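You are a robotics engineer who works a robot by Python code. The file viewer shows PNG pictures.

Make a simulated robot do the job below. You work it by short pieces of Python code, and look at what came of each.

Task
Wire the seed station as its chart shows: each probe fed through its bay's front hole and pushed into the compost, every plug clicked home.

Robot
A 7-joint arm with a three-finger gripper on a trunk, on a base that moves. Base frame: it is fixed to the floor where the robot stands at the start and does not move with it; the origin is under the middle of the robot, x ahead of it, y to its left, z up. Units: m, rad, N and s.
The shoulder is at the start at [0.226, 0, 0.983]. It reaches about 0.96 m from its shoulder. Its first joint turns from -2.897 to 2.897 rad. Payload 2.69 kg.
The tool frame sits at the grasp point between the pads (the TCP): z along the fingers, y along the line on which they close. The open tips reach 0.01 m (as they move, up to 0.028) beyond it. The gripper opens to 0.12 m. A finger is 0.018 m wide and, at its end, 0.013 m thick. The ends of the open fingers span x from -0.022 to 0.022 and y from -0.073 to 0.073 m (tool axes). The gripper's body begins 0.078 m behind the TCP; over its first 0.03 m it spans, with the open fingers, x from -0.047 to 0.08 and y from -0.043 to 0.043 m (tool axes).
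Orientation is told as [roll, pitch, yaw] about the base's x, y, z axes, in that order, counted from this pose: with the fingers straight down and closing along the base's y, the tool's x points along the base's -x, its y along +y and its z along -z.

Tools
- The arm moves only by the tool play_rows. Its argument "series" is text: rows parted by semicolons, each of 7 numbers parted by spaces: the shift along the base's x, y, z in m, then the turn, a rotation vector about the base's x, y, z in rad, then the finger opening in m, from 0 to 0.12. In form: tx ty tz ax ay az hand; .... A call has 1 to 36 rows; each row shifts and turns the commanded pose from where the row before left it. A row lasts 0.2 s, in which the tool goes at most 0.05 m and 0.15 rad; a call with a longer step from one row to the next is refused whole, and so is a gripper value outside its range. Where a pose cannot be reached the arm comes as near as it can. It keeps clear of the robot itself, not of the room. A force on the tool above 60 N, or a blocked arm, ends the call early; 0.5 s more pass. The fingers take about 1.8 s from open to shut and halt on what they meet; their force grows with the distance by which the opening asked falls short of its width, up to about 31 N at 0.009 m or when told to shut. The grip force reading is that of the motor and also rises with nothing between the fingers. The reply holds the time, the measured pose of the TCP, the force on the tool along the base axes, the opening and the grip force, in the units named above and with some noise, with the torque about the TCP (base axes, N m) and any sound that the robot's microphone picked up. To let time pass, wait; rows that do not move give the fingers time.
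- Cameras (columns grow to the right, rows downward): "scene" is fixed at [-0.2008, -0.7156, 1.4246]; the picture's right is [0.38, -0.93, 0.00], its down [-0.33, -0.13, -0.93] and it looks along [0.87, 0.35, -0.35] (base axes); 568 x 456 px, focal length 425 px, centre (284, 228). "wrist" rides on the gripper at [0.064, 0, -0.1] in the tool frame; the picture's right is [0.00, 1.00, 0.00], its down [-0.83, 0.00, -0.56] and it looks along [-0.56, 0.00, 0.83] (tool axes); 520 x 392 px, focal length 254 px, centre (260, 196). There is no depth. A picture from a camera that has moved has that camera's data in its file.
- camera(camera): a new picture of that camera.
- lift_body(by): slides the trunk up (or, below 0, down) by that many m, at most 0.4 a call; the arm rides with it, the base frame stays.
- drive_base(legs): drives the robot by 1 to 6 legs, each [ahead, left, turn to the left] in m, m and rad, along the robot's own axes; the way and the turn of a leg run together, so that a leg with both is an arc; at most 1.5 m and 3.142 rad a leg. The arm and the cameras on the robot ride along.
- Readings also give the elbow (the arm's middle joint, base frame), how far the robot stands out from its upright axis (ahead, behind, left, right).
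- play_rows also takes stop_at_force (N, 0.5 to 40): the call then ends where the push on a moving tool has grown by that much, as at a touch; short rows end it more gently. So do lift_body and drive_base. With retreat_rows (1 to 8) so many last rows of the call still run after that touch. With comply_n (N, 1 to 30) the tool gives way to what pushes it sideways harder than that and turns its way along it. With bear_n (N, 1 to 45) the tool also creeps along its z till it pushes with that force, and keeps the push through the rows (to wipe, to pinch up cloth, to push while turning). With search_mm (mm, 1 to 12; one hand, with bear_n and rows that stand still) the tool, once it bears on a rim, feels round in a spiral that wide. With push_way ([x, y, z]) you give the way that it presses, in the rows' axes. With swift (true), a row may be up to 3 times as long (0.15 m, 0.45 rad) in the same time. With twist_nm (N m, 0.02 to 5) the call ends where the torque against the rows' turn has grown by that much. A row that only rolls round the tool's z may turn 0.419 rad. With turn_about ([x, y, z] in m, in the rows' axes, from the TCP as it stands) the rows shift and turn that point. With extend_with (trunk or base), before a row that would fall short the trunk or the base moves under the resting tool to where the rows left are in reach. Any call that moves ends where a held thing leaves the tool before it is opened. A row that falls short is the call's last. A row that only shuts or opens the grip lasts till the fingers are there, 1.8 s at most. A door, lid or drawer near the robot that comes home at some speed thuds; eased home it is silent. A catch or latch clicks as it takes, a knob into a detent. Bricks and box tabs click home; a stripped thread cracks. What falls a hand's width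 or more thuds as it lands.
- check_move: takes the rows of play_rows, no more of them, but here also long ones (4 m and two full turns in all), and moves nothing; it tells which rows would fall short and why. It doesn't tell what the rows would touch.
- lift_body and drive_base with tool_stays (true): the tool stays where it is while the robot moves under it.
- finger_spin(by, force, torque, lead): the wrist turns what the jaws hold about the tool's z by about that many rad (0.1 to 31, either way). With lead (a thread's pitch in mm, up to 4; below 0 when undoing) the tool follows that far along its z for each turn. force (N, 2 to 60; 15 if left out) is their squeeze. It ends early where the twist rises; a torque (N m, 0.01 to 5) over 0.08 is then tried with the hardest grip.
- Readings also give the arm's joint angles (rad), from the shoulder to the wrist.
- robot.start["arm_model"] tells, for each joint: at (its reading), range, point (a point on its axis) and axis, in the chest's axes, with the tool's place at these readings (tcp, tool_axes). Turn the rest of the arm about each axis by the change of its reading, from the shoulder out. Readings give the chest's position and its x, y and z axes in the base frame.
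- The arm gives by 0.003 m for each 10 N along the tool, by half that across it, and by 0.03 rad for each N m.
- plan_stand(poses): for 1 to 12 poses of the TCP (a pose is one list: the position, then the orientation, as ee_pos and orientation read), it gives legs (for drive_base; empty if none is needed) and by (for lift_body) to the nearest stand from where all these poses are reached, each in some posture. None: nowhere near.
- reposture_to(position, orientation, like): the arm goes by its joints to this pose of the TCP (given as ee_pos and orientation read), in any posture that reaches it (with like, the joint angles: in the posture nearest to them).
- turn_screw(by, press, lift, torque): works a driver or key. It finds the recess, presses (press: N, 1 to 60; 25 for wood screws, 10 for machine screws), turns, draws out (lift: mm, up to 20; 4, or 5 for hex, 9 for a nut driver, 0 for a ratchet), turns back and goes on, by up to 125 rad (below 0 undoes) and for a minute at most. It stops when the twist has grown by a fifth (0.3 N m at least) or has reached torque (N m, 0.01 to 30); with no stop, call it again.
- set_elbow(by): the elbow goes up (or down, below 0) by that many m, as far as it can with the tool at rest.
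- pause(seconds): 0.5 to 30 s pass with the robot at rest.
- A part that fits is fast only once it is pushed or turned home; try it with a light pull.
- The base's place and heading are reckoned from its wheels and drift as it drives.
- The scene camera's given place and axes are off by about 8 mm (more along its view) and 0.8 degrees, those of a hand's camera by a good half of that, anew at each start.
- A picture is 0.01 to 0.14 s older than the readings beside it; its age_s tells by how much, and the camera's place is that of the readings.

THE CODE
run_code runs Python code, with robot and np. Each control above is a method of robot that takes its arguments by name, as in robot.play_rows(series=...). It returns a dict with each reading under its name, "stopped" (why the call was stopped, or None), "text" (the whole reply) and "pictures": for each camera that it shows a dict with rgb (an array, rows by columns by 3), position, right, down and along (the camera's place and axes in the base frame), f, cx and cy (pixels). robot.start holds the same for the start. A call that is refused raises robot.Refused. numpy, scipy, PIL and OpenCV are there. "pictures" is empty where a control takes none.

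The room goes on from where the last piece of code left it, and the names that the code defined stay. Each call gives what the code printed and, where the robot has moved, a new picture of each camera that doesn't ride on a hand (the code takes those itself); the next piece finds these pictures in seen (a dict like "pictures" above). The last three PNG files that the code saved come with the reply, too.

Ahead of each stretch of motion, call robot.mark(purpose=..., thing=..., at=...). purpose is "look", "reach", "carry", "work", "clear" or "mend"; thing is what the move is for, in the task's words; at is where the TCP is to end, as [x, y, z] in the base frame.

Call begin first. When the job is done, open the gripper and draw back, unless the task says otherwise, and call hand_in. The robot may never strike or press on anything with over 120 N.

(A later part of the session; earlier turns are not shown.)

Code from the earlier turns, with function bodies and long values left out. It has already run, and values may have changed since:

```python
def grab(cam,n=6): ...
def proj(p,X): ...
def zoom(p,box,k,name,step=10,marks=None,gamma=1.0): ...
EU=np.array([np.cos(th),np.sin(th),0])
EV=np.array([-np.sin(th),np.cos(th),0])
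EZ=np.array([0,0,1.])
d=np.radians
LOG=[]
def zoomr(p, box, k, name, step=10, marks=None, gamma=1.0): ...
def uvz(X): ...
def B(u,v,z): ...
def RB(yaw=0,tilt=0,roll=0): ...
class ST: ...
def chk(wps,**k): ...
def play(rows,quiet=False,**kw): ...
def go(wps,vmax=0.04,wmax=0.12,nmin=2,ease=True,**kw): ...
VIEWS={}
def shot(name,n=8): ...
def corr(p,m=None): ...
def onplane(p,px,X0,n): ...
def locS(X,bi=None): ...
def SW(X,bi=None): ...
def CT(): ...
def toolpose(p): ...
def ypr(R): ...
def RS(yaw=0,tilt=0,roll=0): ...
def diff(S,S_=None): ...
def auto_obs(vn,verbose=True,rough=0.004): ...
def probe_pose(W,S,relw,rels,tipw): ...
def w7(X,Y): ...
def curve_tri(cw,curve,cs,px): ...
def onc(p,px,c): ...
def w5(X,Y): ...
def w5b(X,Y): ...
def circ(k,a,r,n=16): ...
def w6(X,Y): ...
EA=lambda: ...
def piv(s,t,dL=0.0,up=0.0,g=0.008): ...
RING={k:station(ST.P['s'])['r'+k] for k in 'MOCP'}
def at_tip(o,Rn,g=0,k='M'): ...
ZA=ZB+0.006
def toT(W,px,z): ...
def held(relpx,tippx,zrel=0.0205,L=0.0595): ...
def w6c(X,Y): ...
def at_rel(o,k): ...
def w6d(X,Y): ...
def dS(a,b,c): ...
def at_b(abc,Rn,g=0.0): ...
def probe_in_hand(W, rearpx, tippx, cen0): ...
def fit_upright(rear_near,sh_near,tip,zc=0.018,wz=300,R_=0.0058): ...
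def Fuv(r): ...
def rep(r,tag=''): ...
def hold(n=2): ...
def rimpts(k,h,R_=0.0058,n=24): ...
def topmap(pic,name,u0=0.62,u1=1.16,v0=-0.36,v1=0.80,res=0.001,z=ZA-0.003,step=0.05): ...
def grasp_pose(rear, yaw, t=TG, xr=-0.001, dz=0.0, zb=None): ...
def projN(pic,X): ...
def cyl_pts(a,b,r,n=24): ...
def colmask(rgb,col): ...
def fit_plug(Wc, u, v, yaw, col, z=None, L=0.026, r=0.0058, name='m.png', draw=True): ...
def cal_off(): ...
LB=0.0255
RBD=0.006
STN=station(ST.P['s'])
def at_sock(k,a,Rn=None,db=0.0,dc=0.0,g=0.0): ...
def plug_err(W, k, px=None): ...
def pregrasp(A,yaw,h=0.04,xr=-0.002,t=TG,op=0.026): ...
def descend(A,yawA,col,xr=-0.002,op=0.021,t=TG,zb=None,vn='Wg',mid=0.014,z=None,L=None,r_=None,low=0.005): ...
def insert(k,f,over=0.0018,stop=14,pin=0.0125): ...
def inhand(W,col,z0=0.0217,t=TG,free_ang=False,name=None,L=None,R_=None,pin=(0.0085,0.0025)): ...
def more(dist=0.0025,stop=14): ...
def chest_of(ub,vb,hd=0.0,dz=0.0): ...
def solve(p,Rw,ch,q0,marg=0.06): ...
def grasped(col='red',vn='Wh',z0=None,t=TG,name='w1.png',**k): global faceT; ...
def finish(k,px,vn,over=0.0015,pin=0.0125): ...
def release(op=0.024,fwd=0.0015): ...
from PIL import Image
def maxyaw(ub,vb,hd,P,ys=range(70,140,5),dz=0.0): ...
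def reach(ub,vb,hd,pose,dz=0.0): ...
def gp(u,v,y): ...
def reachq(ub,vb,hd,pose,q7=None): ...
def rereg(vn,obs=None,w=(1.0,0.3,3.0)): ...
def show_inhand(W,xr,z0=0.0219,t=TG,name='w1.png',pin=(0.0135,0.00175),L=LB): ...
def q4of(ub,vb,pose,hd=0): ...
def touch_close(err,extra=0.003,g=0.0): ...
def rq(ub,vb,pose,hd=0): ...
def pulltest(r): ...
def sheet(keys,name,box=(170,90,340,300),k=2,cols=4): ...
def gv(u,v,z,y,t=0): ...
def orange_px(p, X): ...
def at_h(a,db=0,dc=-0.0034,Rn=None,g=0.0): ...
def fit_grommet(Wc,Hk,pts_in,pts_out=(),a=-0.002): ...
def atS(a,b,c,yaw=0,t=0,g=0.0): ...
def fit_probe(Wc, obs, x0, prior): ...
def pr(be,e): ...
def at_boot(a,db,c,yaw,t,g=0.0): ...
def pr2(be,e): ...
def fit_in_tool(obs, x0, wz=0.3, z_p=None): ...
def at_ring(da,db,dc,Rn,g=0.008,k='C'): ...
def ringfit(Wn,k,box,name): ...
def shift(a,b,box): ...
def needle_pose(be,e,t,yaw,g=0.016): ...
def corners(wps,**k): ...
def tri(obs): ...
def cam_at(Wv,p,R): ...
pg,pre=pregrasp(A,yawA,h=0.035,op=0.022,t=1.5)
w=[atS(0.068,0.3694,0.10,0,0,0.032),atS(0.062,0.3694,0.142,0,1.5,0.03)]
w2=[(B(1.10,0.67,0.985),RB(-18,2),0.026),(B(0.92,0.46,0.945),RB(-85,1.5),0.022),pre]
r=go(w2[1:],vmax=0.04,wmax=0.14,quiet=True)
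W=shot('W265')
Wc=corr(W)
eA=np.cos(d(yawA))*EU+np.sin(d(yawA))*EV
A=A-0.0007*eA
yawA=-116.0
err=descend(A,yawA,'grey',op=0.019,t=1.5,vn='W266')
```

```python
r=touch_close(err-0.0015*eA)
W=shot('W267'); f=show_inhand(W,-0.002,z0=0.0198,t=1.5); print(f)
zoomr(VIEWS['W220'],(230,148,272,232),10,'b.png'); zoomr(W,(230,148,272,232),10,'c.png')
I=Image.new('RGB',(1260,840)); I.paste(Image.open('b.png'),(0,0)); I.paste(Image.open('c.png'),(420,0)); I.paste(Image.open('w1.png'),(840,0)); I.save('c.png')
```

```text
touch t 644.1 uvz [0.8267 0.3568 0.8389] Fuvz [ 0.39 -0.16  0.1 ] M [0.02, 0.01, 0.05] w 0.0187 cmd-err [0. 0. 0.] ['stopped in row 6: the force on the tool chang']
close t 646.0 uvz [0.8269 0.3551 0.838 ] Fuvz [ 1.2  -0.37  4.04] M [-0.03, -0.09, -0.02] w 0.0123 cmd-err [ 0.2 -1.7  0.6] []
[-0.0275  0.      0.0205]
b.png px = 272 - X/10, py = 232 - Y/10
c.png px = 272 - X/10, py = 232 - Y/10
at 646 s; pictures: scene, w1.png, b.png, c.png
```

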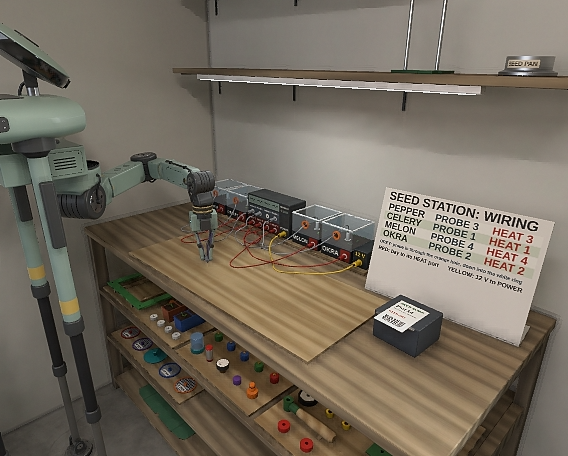

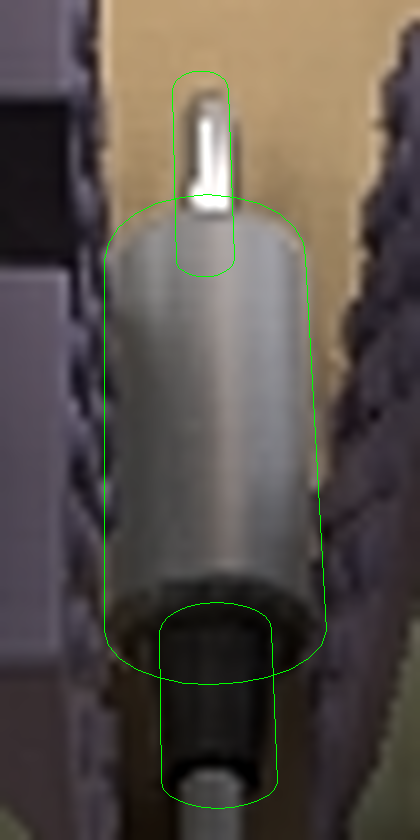

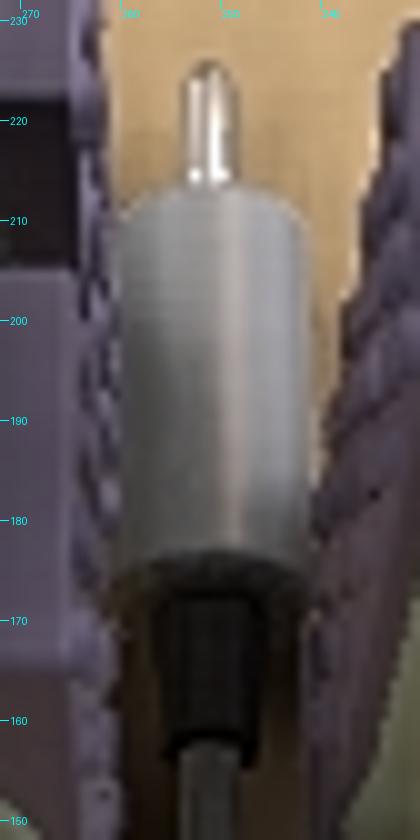

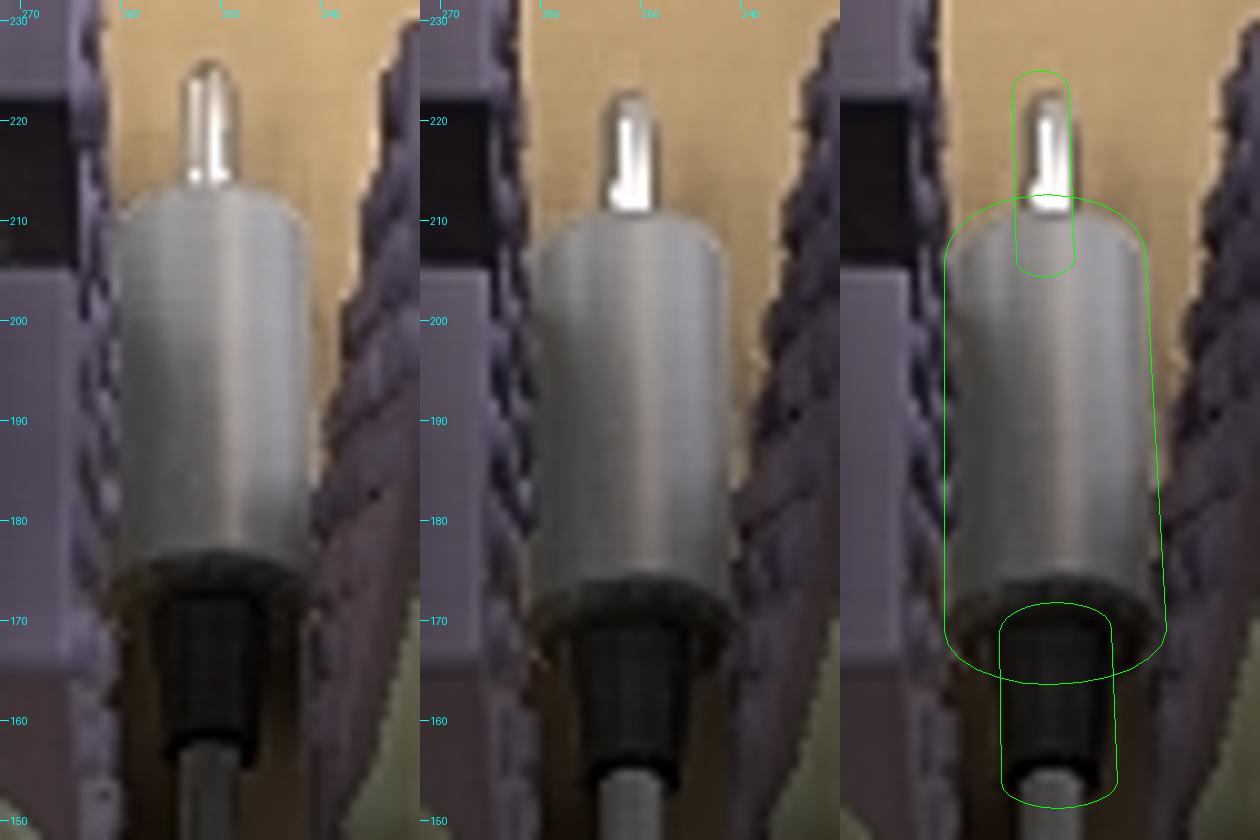

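```python
faceT=np.array([-0.0266,-0.0004,0.0205]); Rg=RS(0,1.5)
endp=at_sock('p3',-0.0205,Rn=Rg); print(uvz(endp[0]))
w=[(B(0.836,0.36,0.885),RB(-108,1.5),0.0),(B(0.96,0.385,0.93),RB(-40,1.5),0.0),(endp[0]-0.028*EA()+0.009*EZ,RS(-3,1.5),0.0),endp]
chk(w,vmax=0.035,wmax=0.14)
robot.mark(purpose='carry',thing="PEPPER probe's grey plug, to PROBE 3",at=[float(x) for x in endp[0]])
r=go(w,vmax=0.03,wmax=0.14,quiet=True); rep(r,'front')
W=shot('W268'); Wc=corr(W)
zoomr(W,(232,200,272,245),16,'c.png',step=5,marks=[proj(Wc,SW(STN['p3']))])
zoomr(W,(100,60,420,300),3,'b.png',step=20)
f=plug_err(W,'p3')
```

```text
[1.0869 0.3859 0.898 ]
every row is in reach
front t 650.8 uvz [1.086  0.3855 0.8957] Fuvz [-0.89  0.06 -0.1 ] M [-0.03, 0.0, 0.0] w 0.0123 cmd-err [-0.9 -0.4 -2.3] []
c.png px = 272 - X/16, py = 245 - Y/16
b.png px = 420 - X/3, py = 300 - Y/3
face rel socket abc mm [-21.7  -1.3  -2.9] ypr [0.44 1.73 0.25]
at 651 s; pictures: scene, c.png, b.png
```

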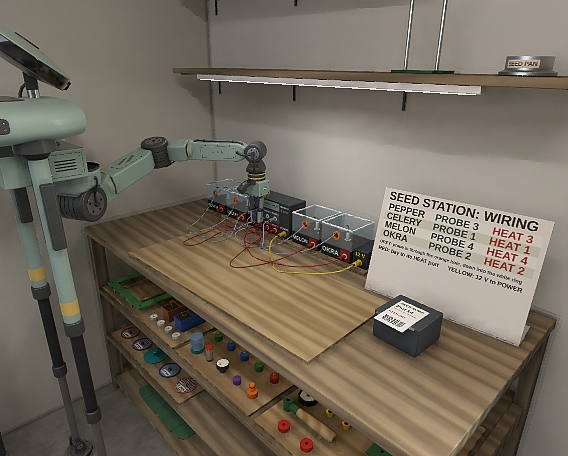

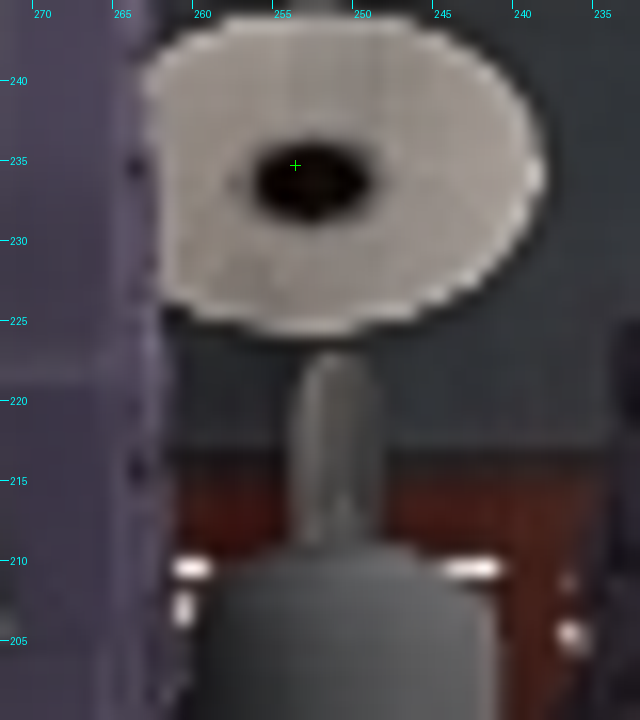

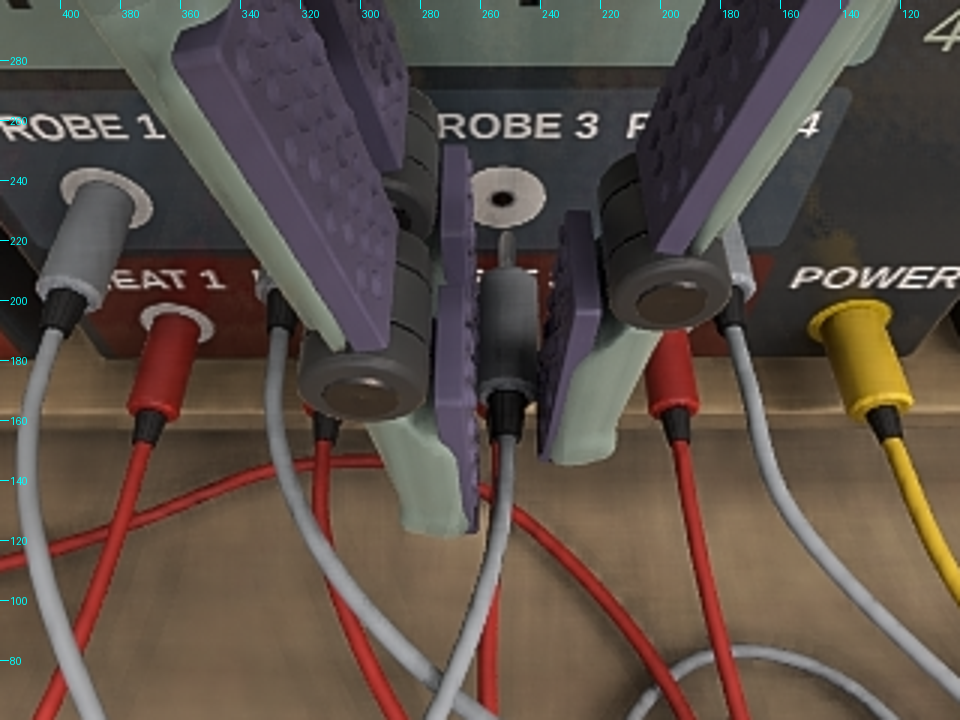

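```python
f=plug_err(W,'p3',px=(252.5,233.7))
zoomr(VIEWS['W221'],(232,200,272,245),16,'c.png',step=5,marks=[proj(corr(VIEWS['W221']),SW(STN['p1']))])
# size of the white disc gives the range, whatever the pose noise
pT,RT=toolpose(W)
for da in (-0.003,-0.002,-0.001,0,0.001):
    P=[locS(onplane(Wc,px,SW(STN['p3']+[da,0,0]),EA())) for px in ((238.1,234.3),(252.3,224.1),(252.3,244.2),(252.5,233.7))]
    print(da,'radius b %.2f'%((P[3][1]-P[0][1])*1000),'half c %.2f'%((P[2][2]-P[1][2])*500),'centre',np.round(P[3]*1000,1))
print(np.round(locS(pT),4),np.round(locS(np.array(r['ee_pos'])),4))
```

```text
face rel socket abc mm [-21.7  -0.6  -2.1] ypr [0.44 1.73 0.25]
c.png px = 272 - X/16, py = 245 - Y/16
-0.003 radius b 8.94 half c 8.81 centre [-3.  41.5 48.1]
-0.002 radius b 9.02 half c 8.89 centre [-2.  41.4 47.1]
-0.001 radius b 9.10 half c 8.97 centre [-1.  41.4 46.1]
0 radius b 9.18 half c 9.05 centre [ 0.  41.4 45.1]
0.001 radius b 9.26 half c 9.12 centre [ 1.  41.3 44.1]
[-0.0489  0.041   0.0627] [-0.0486  0.042   0.0634]
at 651 s; pictures: c.png
```

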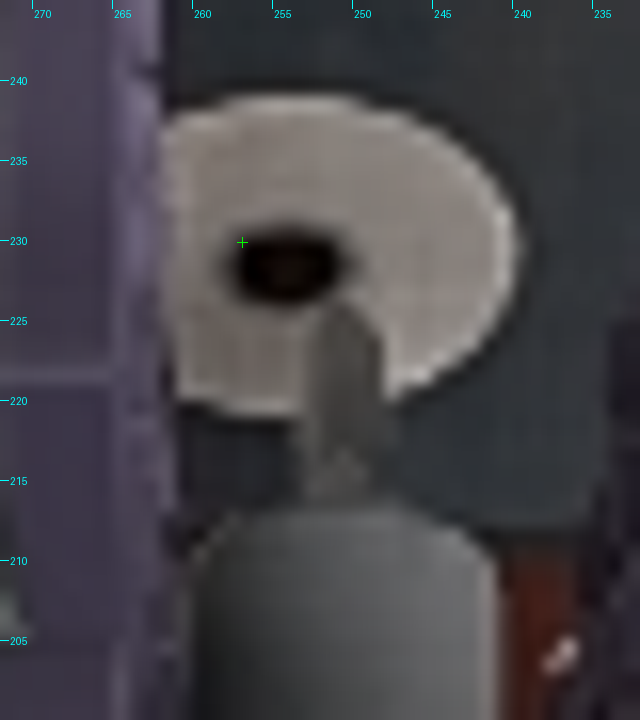

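```python
f=np.array([-0.0209,-0.0008,-0.0026])
robot.mark(purpose='work',thing="PEPPER probe's grey plug, clicked home in PROBE 3",at=[float(x) for x in at_sock('p3',0,Rn=Rg)[0]])
r=go([(ST.p+dS(-0.016-f[0],-f[1],-f[2]),ST.R,0.0)],vmax=0.003,quiet=True); rep(r,'near')
W=shot('W269'); Wc=corr(W); pT,RT=toolpose(W); print(np.round(locS(pT),4),np.round(locS(np.array(r['ee_pos'])),4))
zoomr(W,(232,200,272,245),16,'c.png',step=5,marks=[proj(Wc,SW(STN['p3']+[-0.001,0,0])),proj(CT(),faceT+np.array([-0.015,0,0.0004]))])
```

```text
near t 651.6 uvz [1.0915 0.3846 0.8963] Fuvz [ 0.68 -0.58  0.2 ] M [-0.01, 0.01, -0.05] w 0.0123 cmd-err [-0.4 -2.1 -4.3] []
[-0.044   0.0416  0.0651] [-0.0431  0.0412  0.064 ]
c.png px = 272 - X/16, py = 245 - Y/16
at 652 s; pictures: scene, c.png
```

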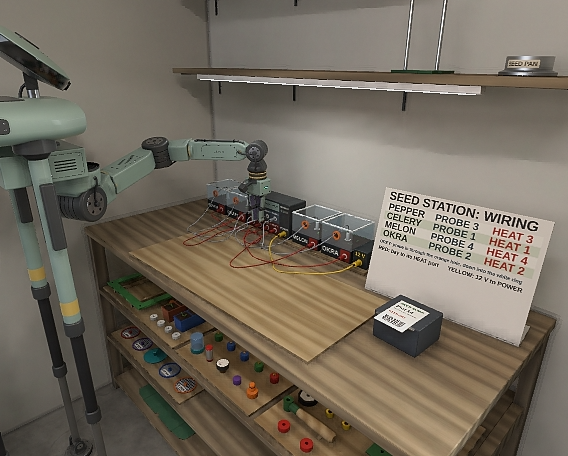

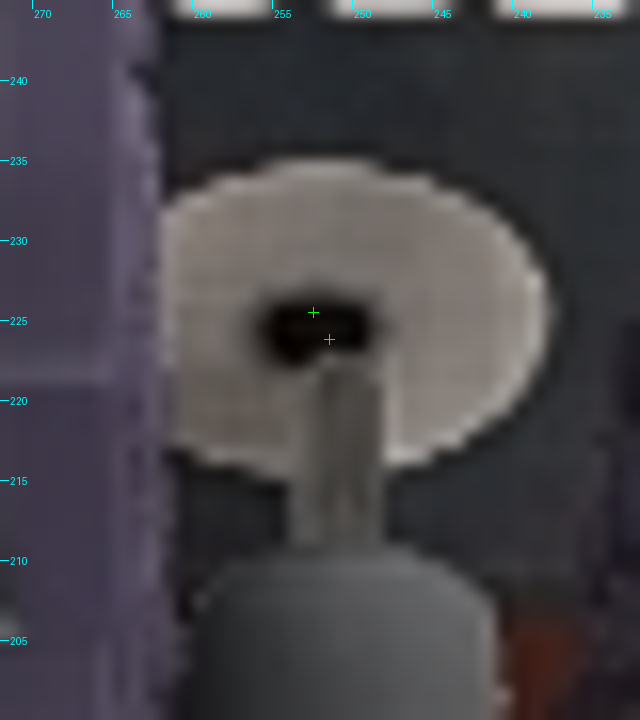

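```python
r=insert('p3',np.array([-0.0159,-0.0011,-0.0005]),over=0.0034,stop=16,pin=0.0155)
W=shot('W270'); pT,RT=toolpose(W); print(np.round(locS(pT),4),np.round(locS(np.array(r['ee_pos'])),4))
ims=[]
for k in ['W222','W270']:
    zoomr(VIEWS[k],(232,180,272,235),12,'t.png',step=5); ims.append(Image.open('t.png').copy())
I=Image.new('RGB',(960,660))
for i,im in enumerate(ims): I.paste(im,(i*480,0))
I.save('c.png')
```

```text
push t 653.6 uvz [1.1056 0.386  0.9   ] Fuvz [-10.8   -1.43  -1.7 ] M [0.06, 0.25, 0.0] w 0.0123 cmd-err [-5.5 -2.  -1.1] ['heard: snap']
[-0.0272  0.0417  0.0674] [-0.029   0.0424  0.0677]
t.png px = 272 - X/12, py = 235 - Y/12
t.png px = 272 - X/12, py = 235 - Y/12
at 654 s; pictures: scene, t.png, c.png
```

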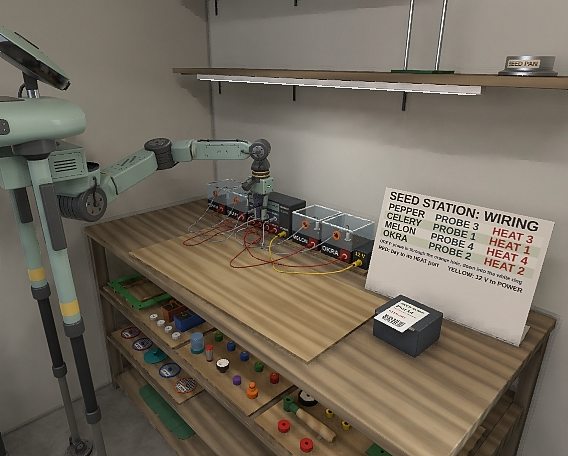

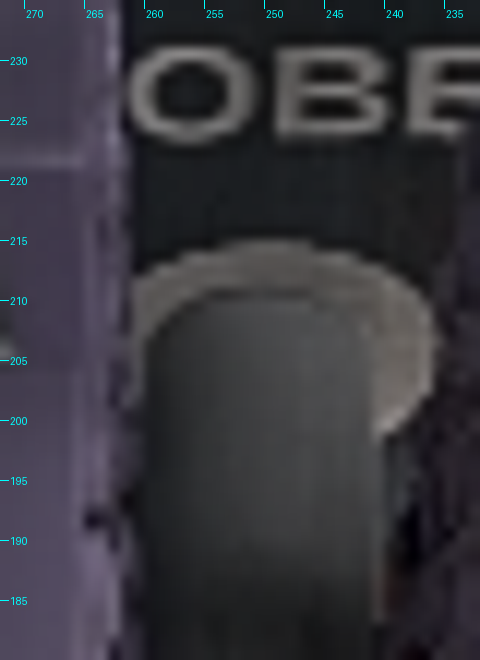

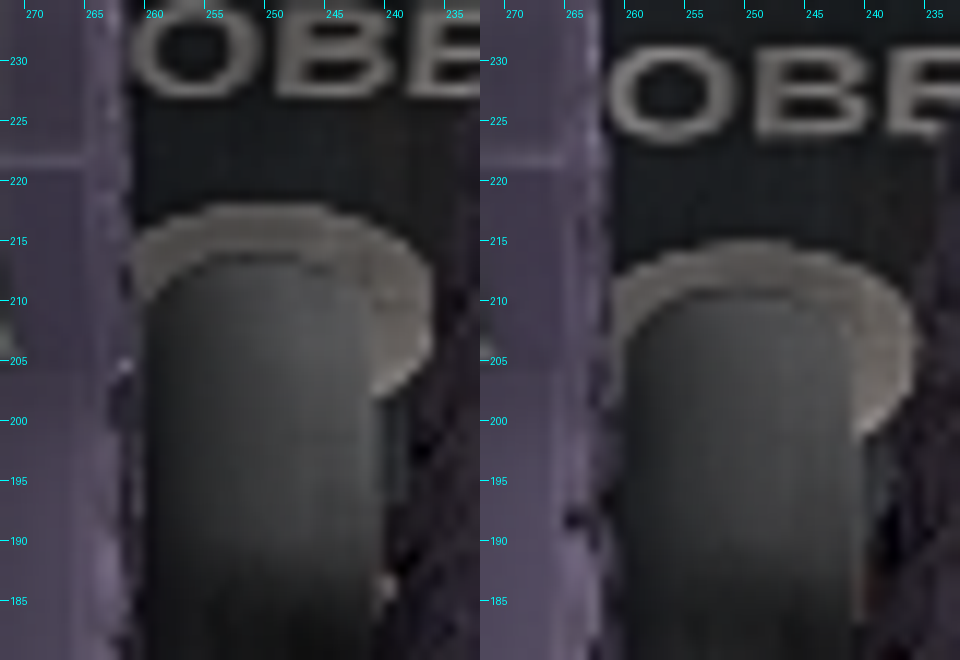

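```python
r=pulltest(r)
W=shot('W271'); zoomr(W,(232,180,272,235),12,'c.png',step=5)
```

```text
pull t 654.9 uvz [1.1054 0.3859 0.8997] Fuvz [ 3.7  -0.74 -0.35] M [-0.05, -0.03, 0.02] w 0.0123 cmd-err [ 0.4 -2.  -1.4] []
moved out mm 0.2
c.png px = 272 - X/12, py = 235 - Y/12
at 655 s; pictures: scene, c.png
```

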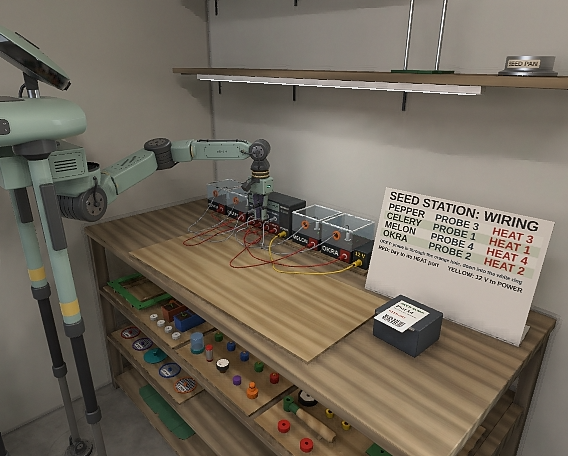

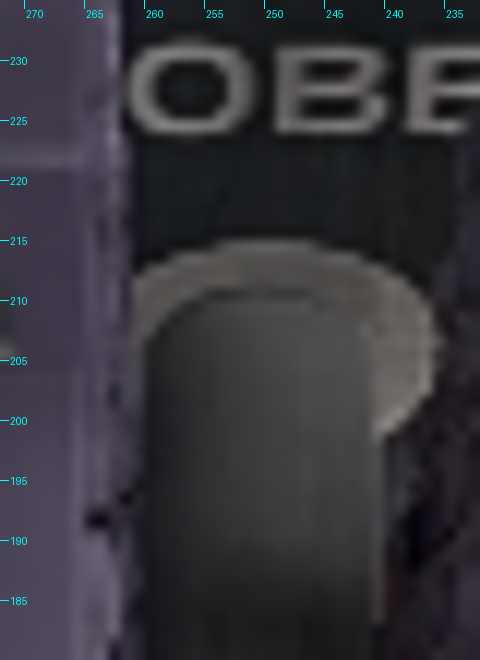

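```python
for k,v in VIEWS.items():
    try:
        t_=v['r']['time_s']
        if 85<t_<110: 
            p,R=toolpose(v); print(k,t_,np.round(locS(p,v['base']),4),ypr(R),v['r']['grip_width'],Fuv(v['r']))
    except Exception as ex: pass
for L in LOG:
    if 88<L['time_s']<104: print(L['time_s'],np.round(L['ee_pos'],4),L['contact_force'],L['grip_width'],[l for l in L['text'].split('\n') if 'heard' in l or 'stop' in l])
print(RING)
```

```text
W39 89.9 [ 0.0447 -0.1354  0.0688] [ 0.02 -0.02 24.17] 0.0003 [ 0.21 -1.    1.5 ]
W40 92.4 [ 0.0651 -0.1542  0.0782] [ 0.14 -0.26  0.1 ] 0.0276 [-1.22 -0.95 -0.2 ]
W41 95.5 [ 0.0661 -0.1517  0.0627] [ 0.08 -0.1  -0.28] 0.0098 [ 0.83 -3.99  5.3 ]
W42 100.6 [ 0.0437 -0.1508  0.1517] [0.08 6.07 0.14] 0.0264 [-0.49  0.12  0.3 ]
W43 104.0 [-0.2673 -0.0714  0.0226] [-89.75   0.15   0.18] 0.0159 [-0.01 -0.22  0.9 ]
W44 107.2 [-0.2659 -0.0699  0.0047] [-89.7    0.2    0.08] 0.0018 [-0.31 -0.14 -0.3 ]
W45 108.1 [-0.2643 -0.0765  0.0399] [-89.65   0.09   0.19] 0.0018 [-0.6  0.4 -0.3]
89.9 [ 1.1681 -0.2686  0.9014] [-0.2, -1.0, 1.5] 0.0003 []
92.4 [ 1.1801 -0.2929  0.9111] [-1.5, -0.4, -0.2] 0.0276 []
93.8 [ 1.1805 -0.2918  0.9108] [-1.6, -1.8, 0.7] 0.0098 []
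95.5 [ 1.1801 -0.2906  0.8964] [-0.8, -4.0, 5.3] 0.0098 ['heard: snap']
96.5 [ 1.1801 -0.2907  0.8964] [1.3, -3.9, 0.1] 0.0098 []
97.4 [ 1.1803 -0.2907  0.8964] [-0.9, -3.9, 0.2] 0.0098 []
99.0 [ 1.1803 -0.2905  0.8963] [-0.4, -0.1, 0.1] 0.0264 []
100.6 [ 1.1612 -0.2819  0.9844] [-0.4, 0.3, 0.3] 0.0264 []
{'M': array([ 0.0661, -0.1517,  0.0303]), 'O': array([ 0.0661, -0.2897,  0.0303]), 'C': array([0.0656, 0.2314, 0.0303]), 'P': array([0.0653, 0.3694, 0.0303])}
at 655 s; pictures: none, as the robot has not moved
```

```python
ims=[]
for k,box in [('W41',(225,120,280,200)),('W70',(225,120,280,200)),('W216',(225,120,280,200)),('W262',(225,120,280,200))]:
    zoomr(VIEWS[k],box,6,'t.png',gamma=0.7); ims.append(Image.open('t.png').copy())
I=Image.new('RGB',(1320,480+560))
for i,im in enumerate(ims): I.paste(im,(i*330,0))
for i,(k,kk) in enumerate([('W42','M'),('W71','O'),('W217','C')]):
    q=proj(corr(VIEWS[k]),SW(RING[kk],VIEWS[k]['base'])); x,y=int(q[0]),int(q[1])
    zoomr(VIEWS[k],(x-15,y-14,x+15,y+26),14,'t.png',gamma=0.8); I.paste(Image.open('t.png'),(i*440,480))
I.save('c.png')
```

```text
t.png px = 280 - X/6, py = 200 - Y/6
t.png px = 280 - X/6, py = 200 - Y/6
t.png px = 280 - X/6, py = 200 - Y/6
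t.png px = 280 - X/6, py = 200 - Y/6
t.png px = 267 - X/14, py = 147 - Y/14
t.png px = 269 - X/14, py = 151 - Y/14
t.png px = 274 - X/14, py = 165 - Y/14
at 655 s; pictures: t.png, c.png
```

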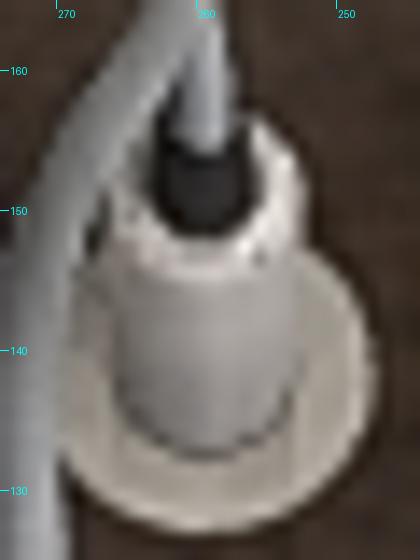

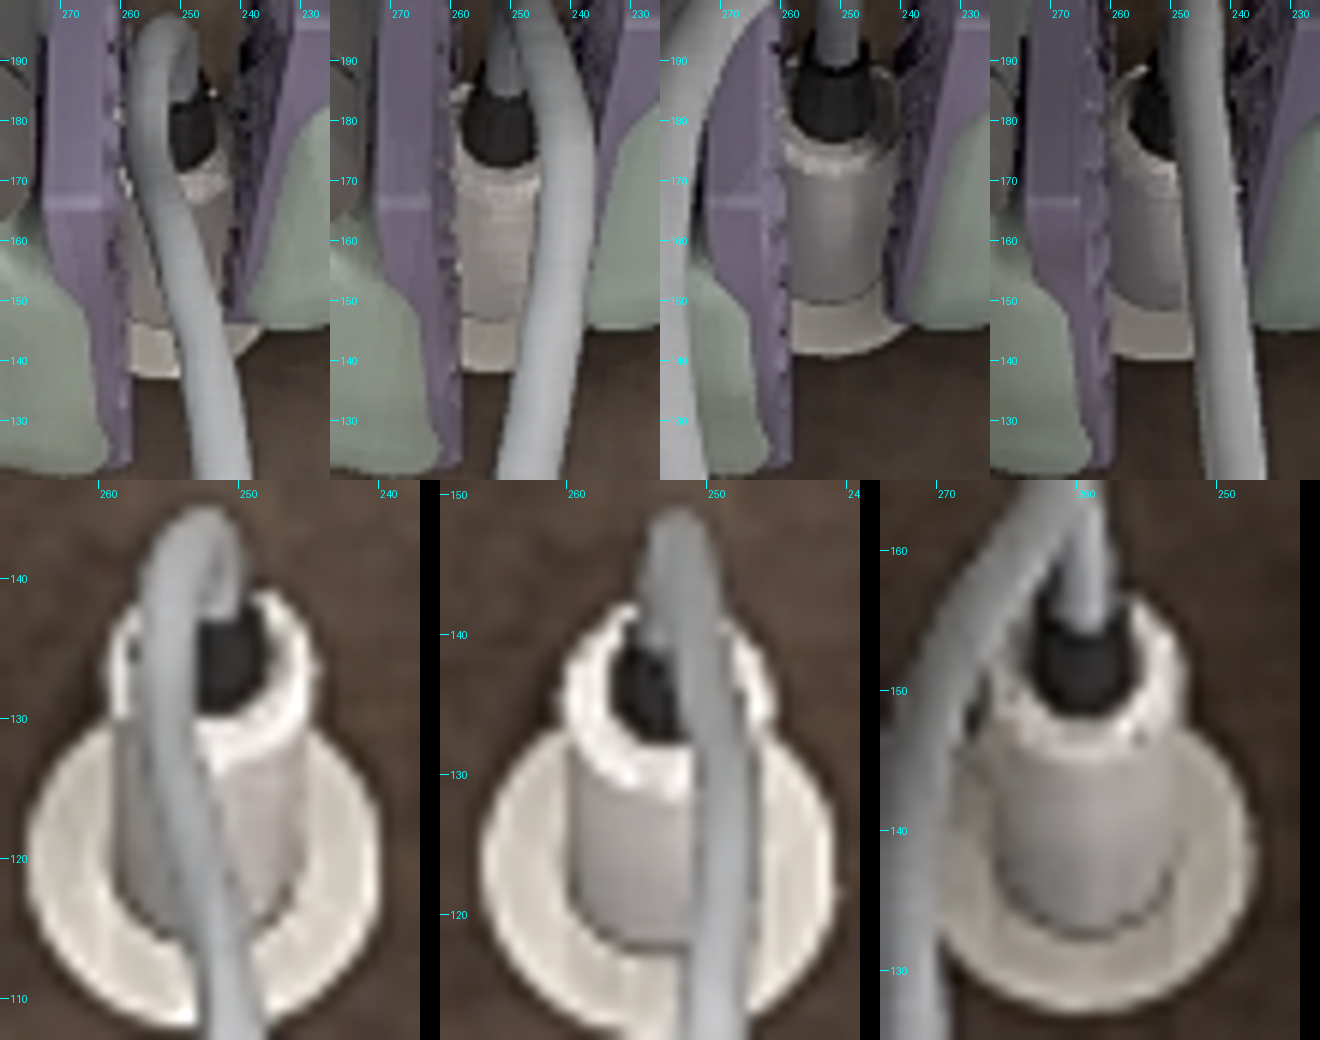

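```python
fin=(B(1.02,0.33,1.02),RB(0,3),0.09)
r=release(0.023,0.001)
robot.mark(purpose='clear',thing='seed station',at=[float(x) for x in fin[0]])
w=[(ST.p+0.03*EZ-0.002*EA(),ST.R,0.024),(B(1.085,0.378,0.97),RB(0,2),0.04),fin]
chk(w,vmax=0.025)
r=go(w,vmax=0.02,wmax=0.1,quiet=True); rep(r,'back')
W=shot('W272',16); S=grab('scene',16)
Image.fromarray(W['rgb']).resize((1300,980),Image.BICUBIC).rotate(180).save('b.png')
zoom(S,(165,165,385,290),6,'a.png')
```

```text
open t 656.1 uvz [1.1036 0.3882 0.8977] Fuvz [-0.18 -1.38  0.4 ] M [-0.02, 0.01, 0.03] w 0.0227 cmd-err [-2.4  0.3 -3.4] []
every row is in reach
back t 658.8 uvz [1.0174 0.3292 1.019 ] Fuvz [-0.37 -0.16  0.3 ] M [-0.01, 0.02, 0.04] w 0.0904 cmd-err [-2.6 -0.8 -1. ] []
at 659 s; pictures: scene, b.png, a.png
```

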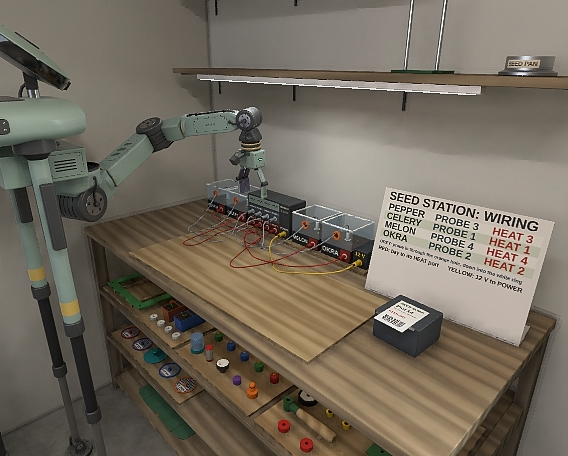

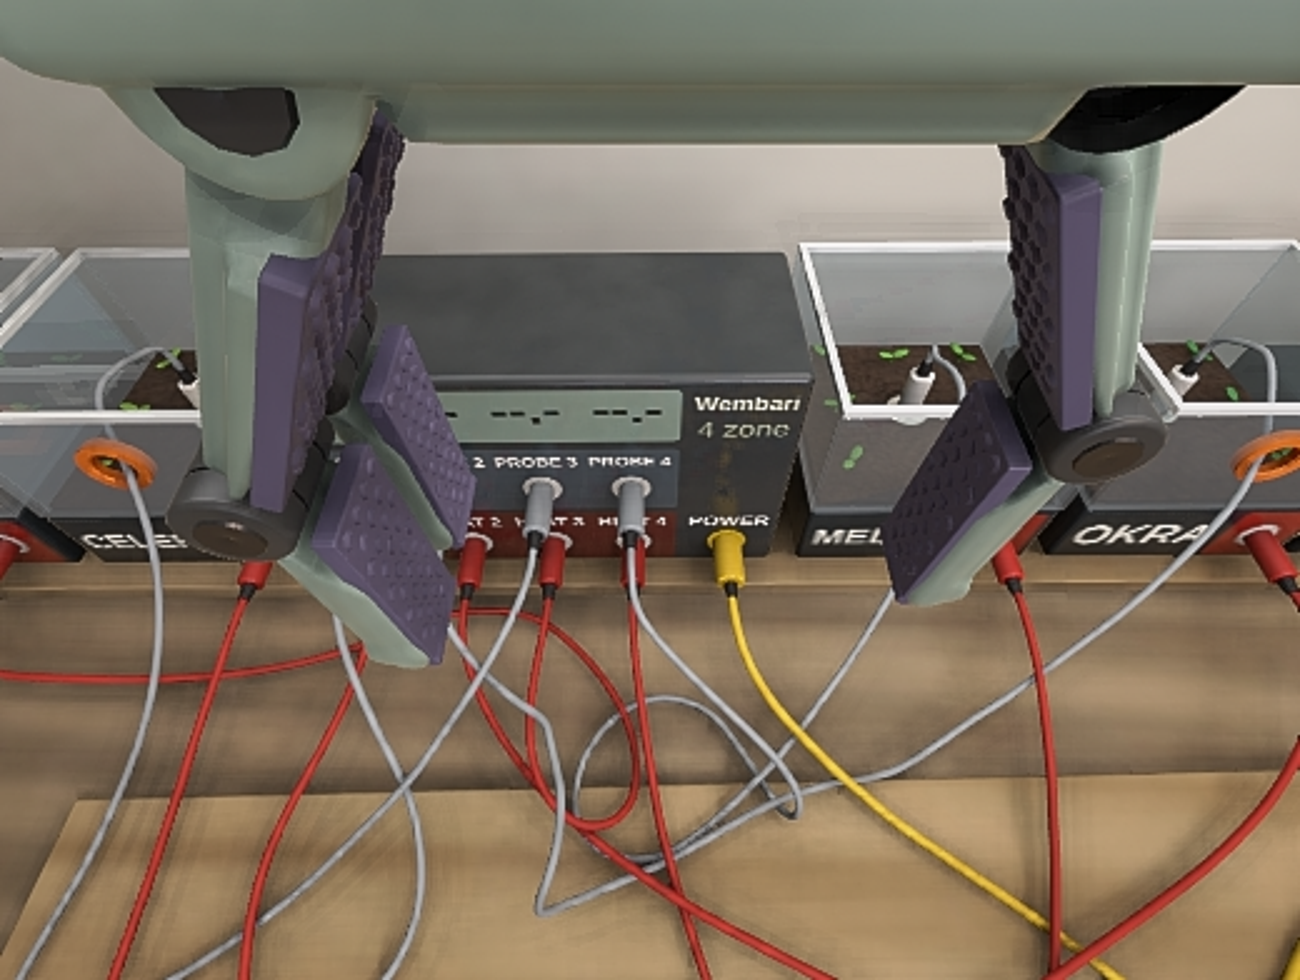

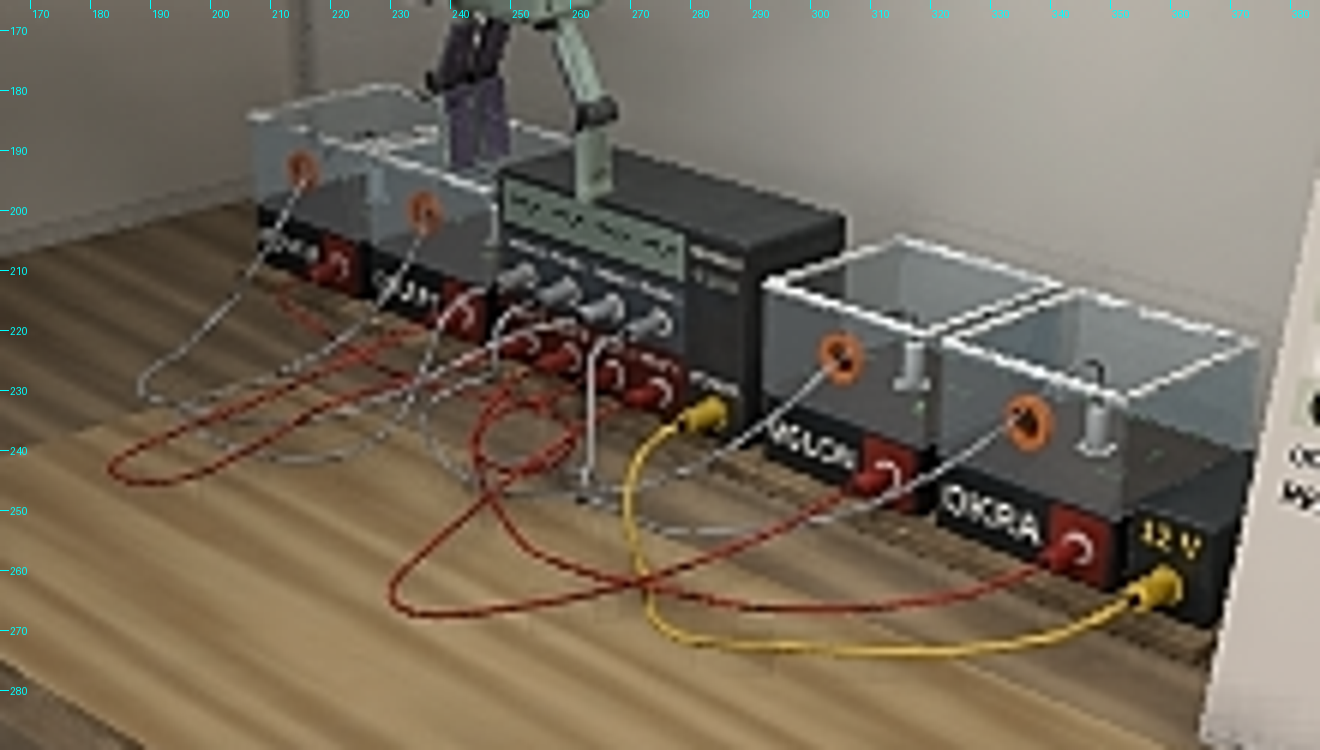

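```python
Wc=corr(W); print({k:np.round(v,4) for k,v in STN.items()})
mk=[]
for k,v in STN.items():
    if len(k)<=4:
        for a,dc in ((-0.001,0.0058),(-0.0265,0.0058)): mk.append(proj(Wc,SW(np.array(v)+[a,0,dc])))
for k,v in RING.items():
    mk.append(proj(Wc,SW(v+[0,0,0.001]))); mk.append(proj(Wc,SW(v+[0,0,0.027+0.009])))
zoomr(W,(205,140,350,215),9,'a.png',marks=mk)
zoomr(W,(0,140,190,270),7,'b.png',marks=mk)
zoomr(W,(400,140,520,270),7,'c.png',marks=mk)
```

```text
{'h4': array([0., 0., 0.]), 'p4': array([0.    , 0.    , 0.0459]), 'h3': array([0.   , 0.042, 0.   ]), 'p3': array([0.    , 0.042 , 0.0459]), 'h2': array([0.   , 0.084, 0.   ]), 'p2': array([0.    , 0.084 , 0.0459]), 'h1': array([0.    , 0.1261, 0.    ]), 'p1': array([0.    , 0.1261, 0.0459]), 'pw': array([ 0.   , -0.049,  0.   ]), 'v12': array([-0.0001, -0.388 ,  0.0003]), 'sM': array([-0.    , -0.191 ,  0.0022]), 'rM': array([ 0.0661, -0.1517,  0.0303]), 'sO': array([-0.    , -0.329 ,  0.0022]), 'rO': array([ 0.0661, -0.2897,  0.0303]), 'sC': array([-0.    ,  0.1931,  0.0022]), 'rC': array([0.0661, 0.2325, 0.0303]), 'sP': array([-0.    ,  0.3311,  0.0022]), 'rP': array([0.0661, 0.3705, 0.0303])}
a.png px = 350 - X/9, py = 215 - Y/9
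b.png px = 190 - X/7, py = 270 - Y/7
c.png px = 520 - X/7, py = 270 - Y/7
at 659 s; pictures: a.png, b.png, c.png
```

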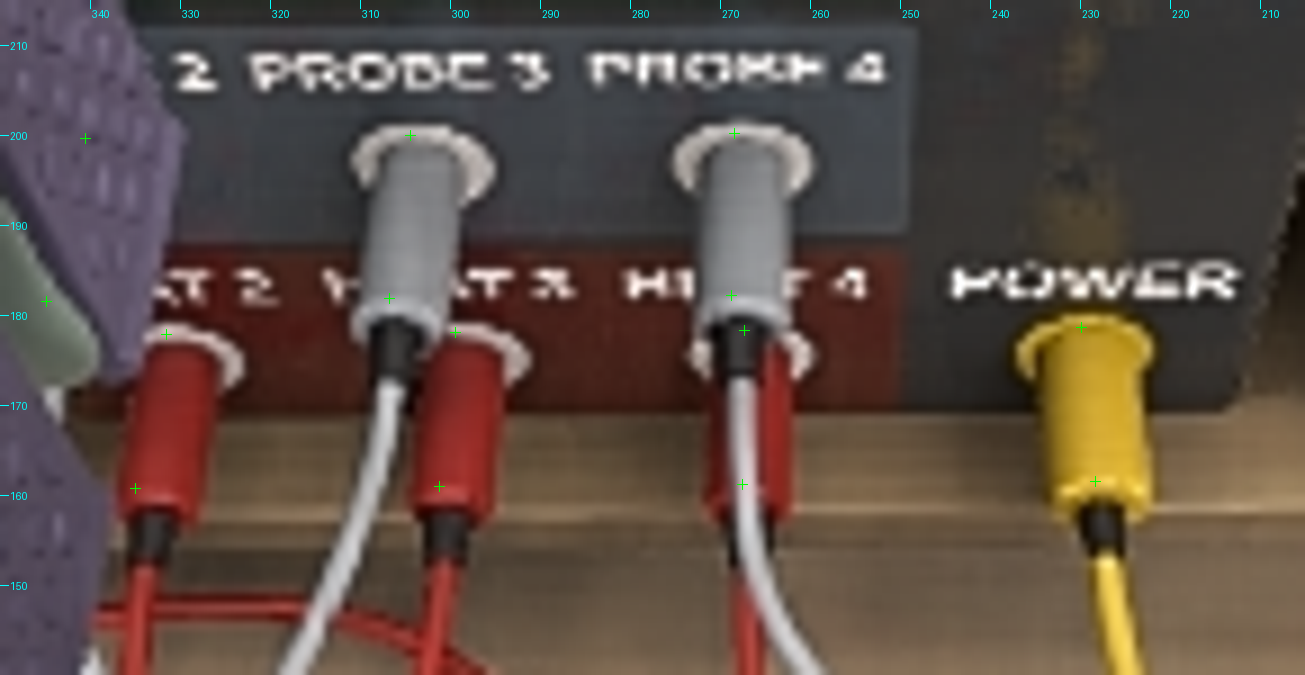

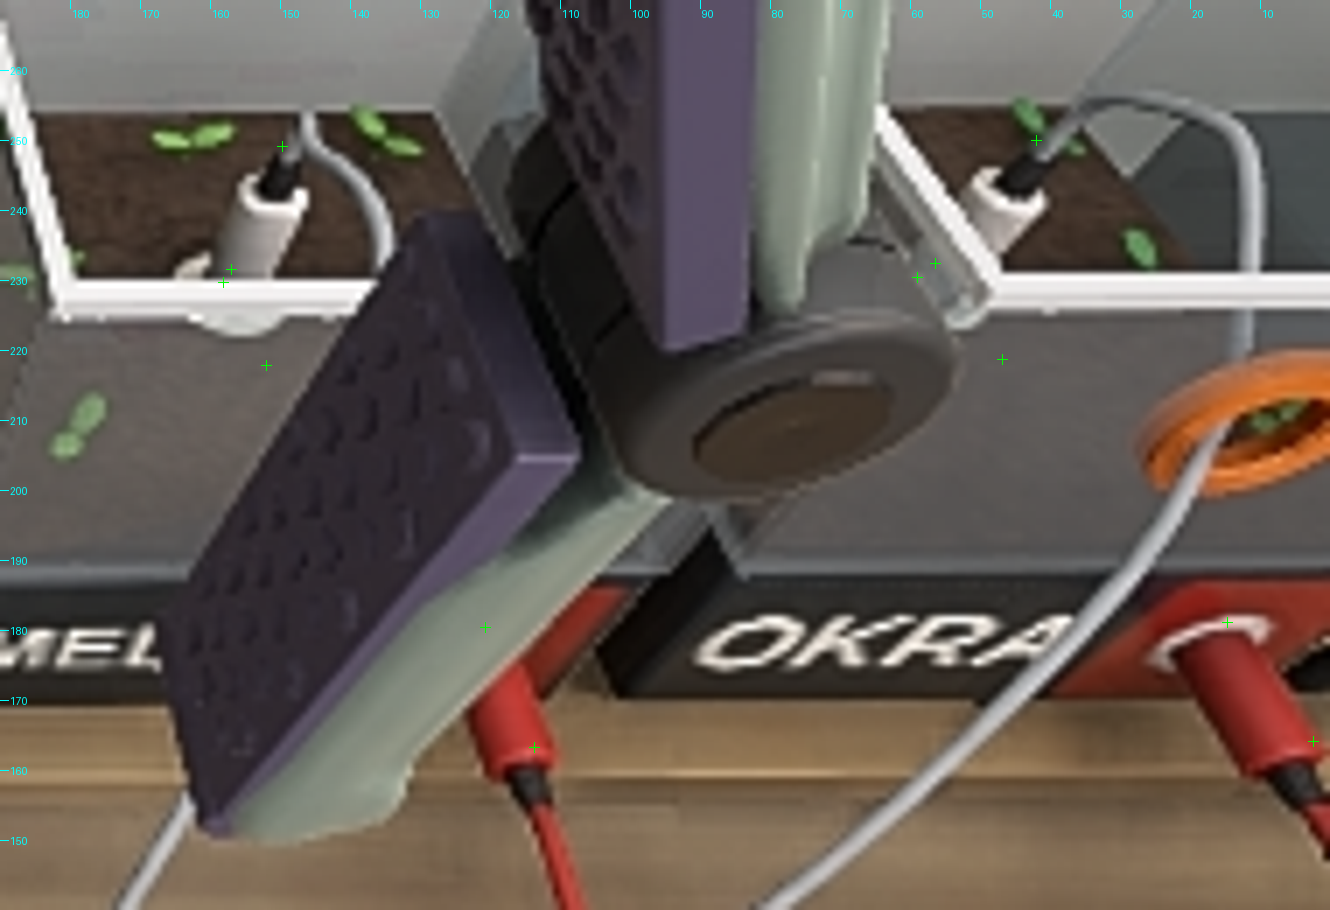

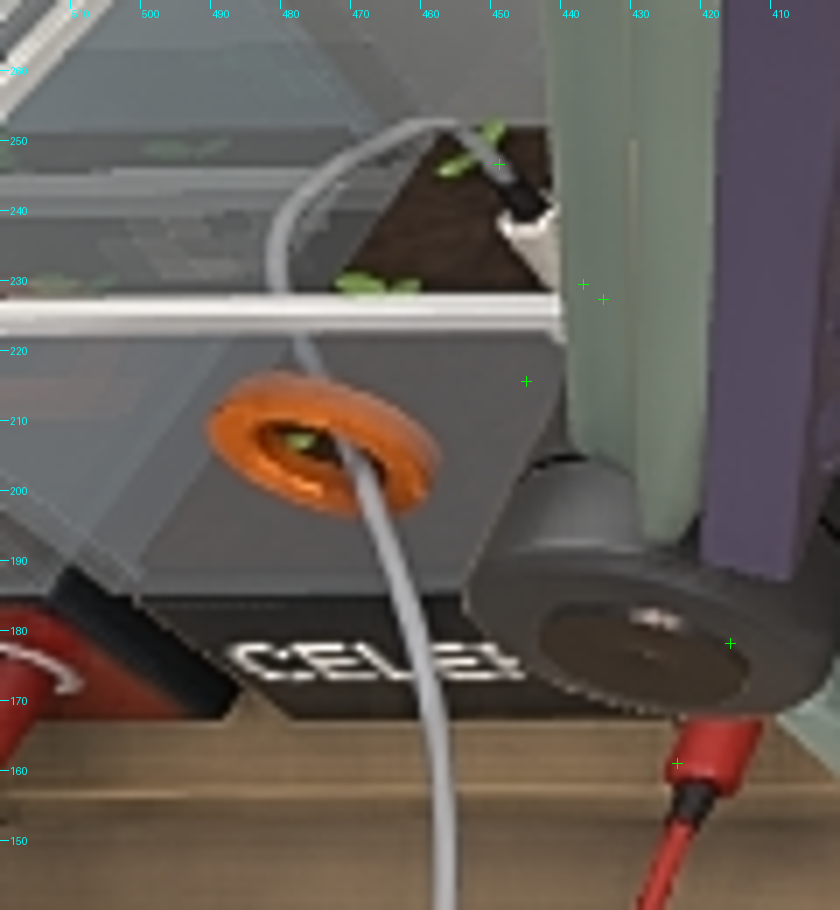

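Request:
hand_in()

```text
Handed in.
```

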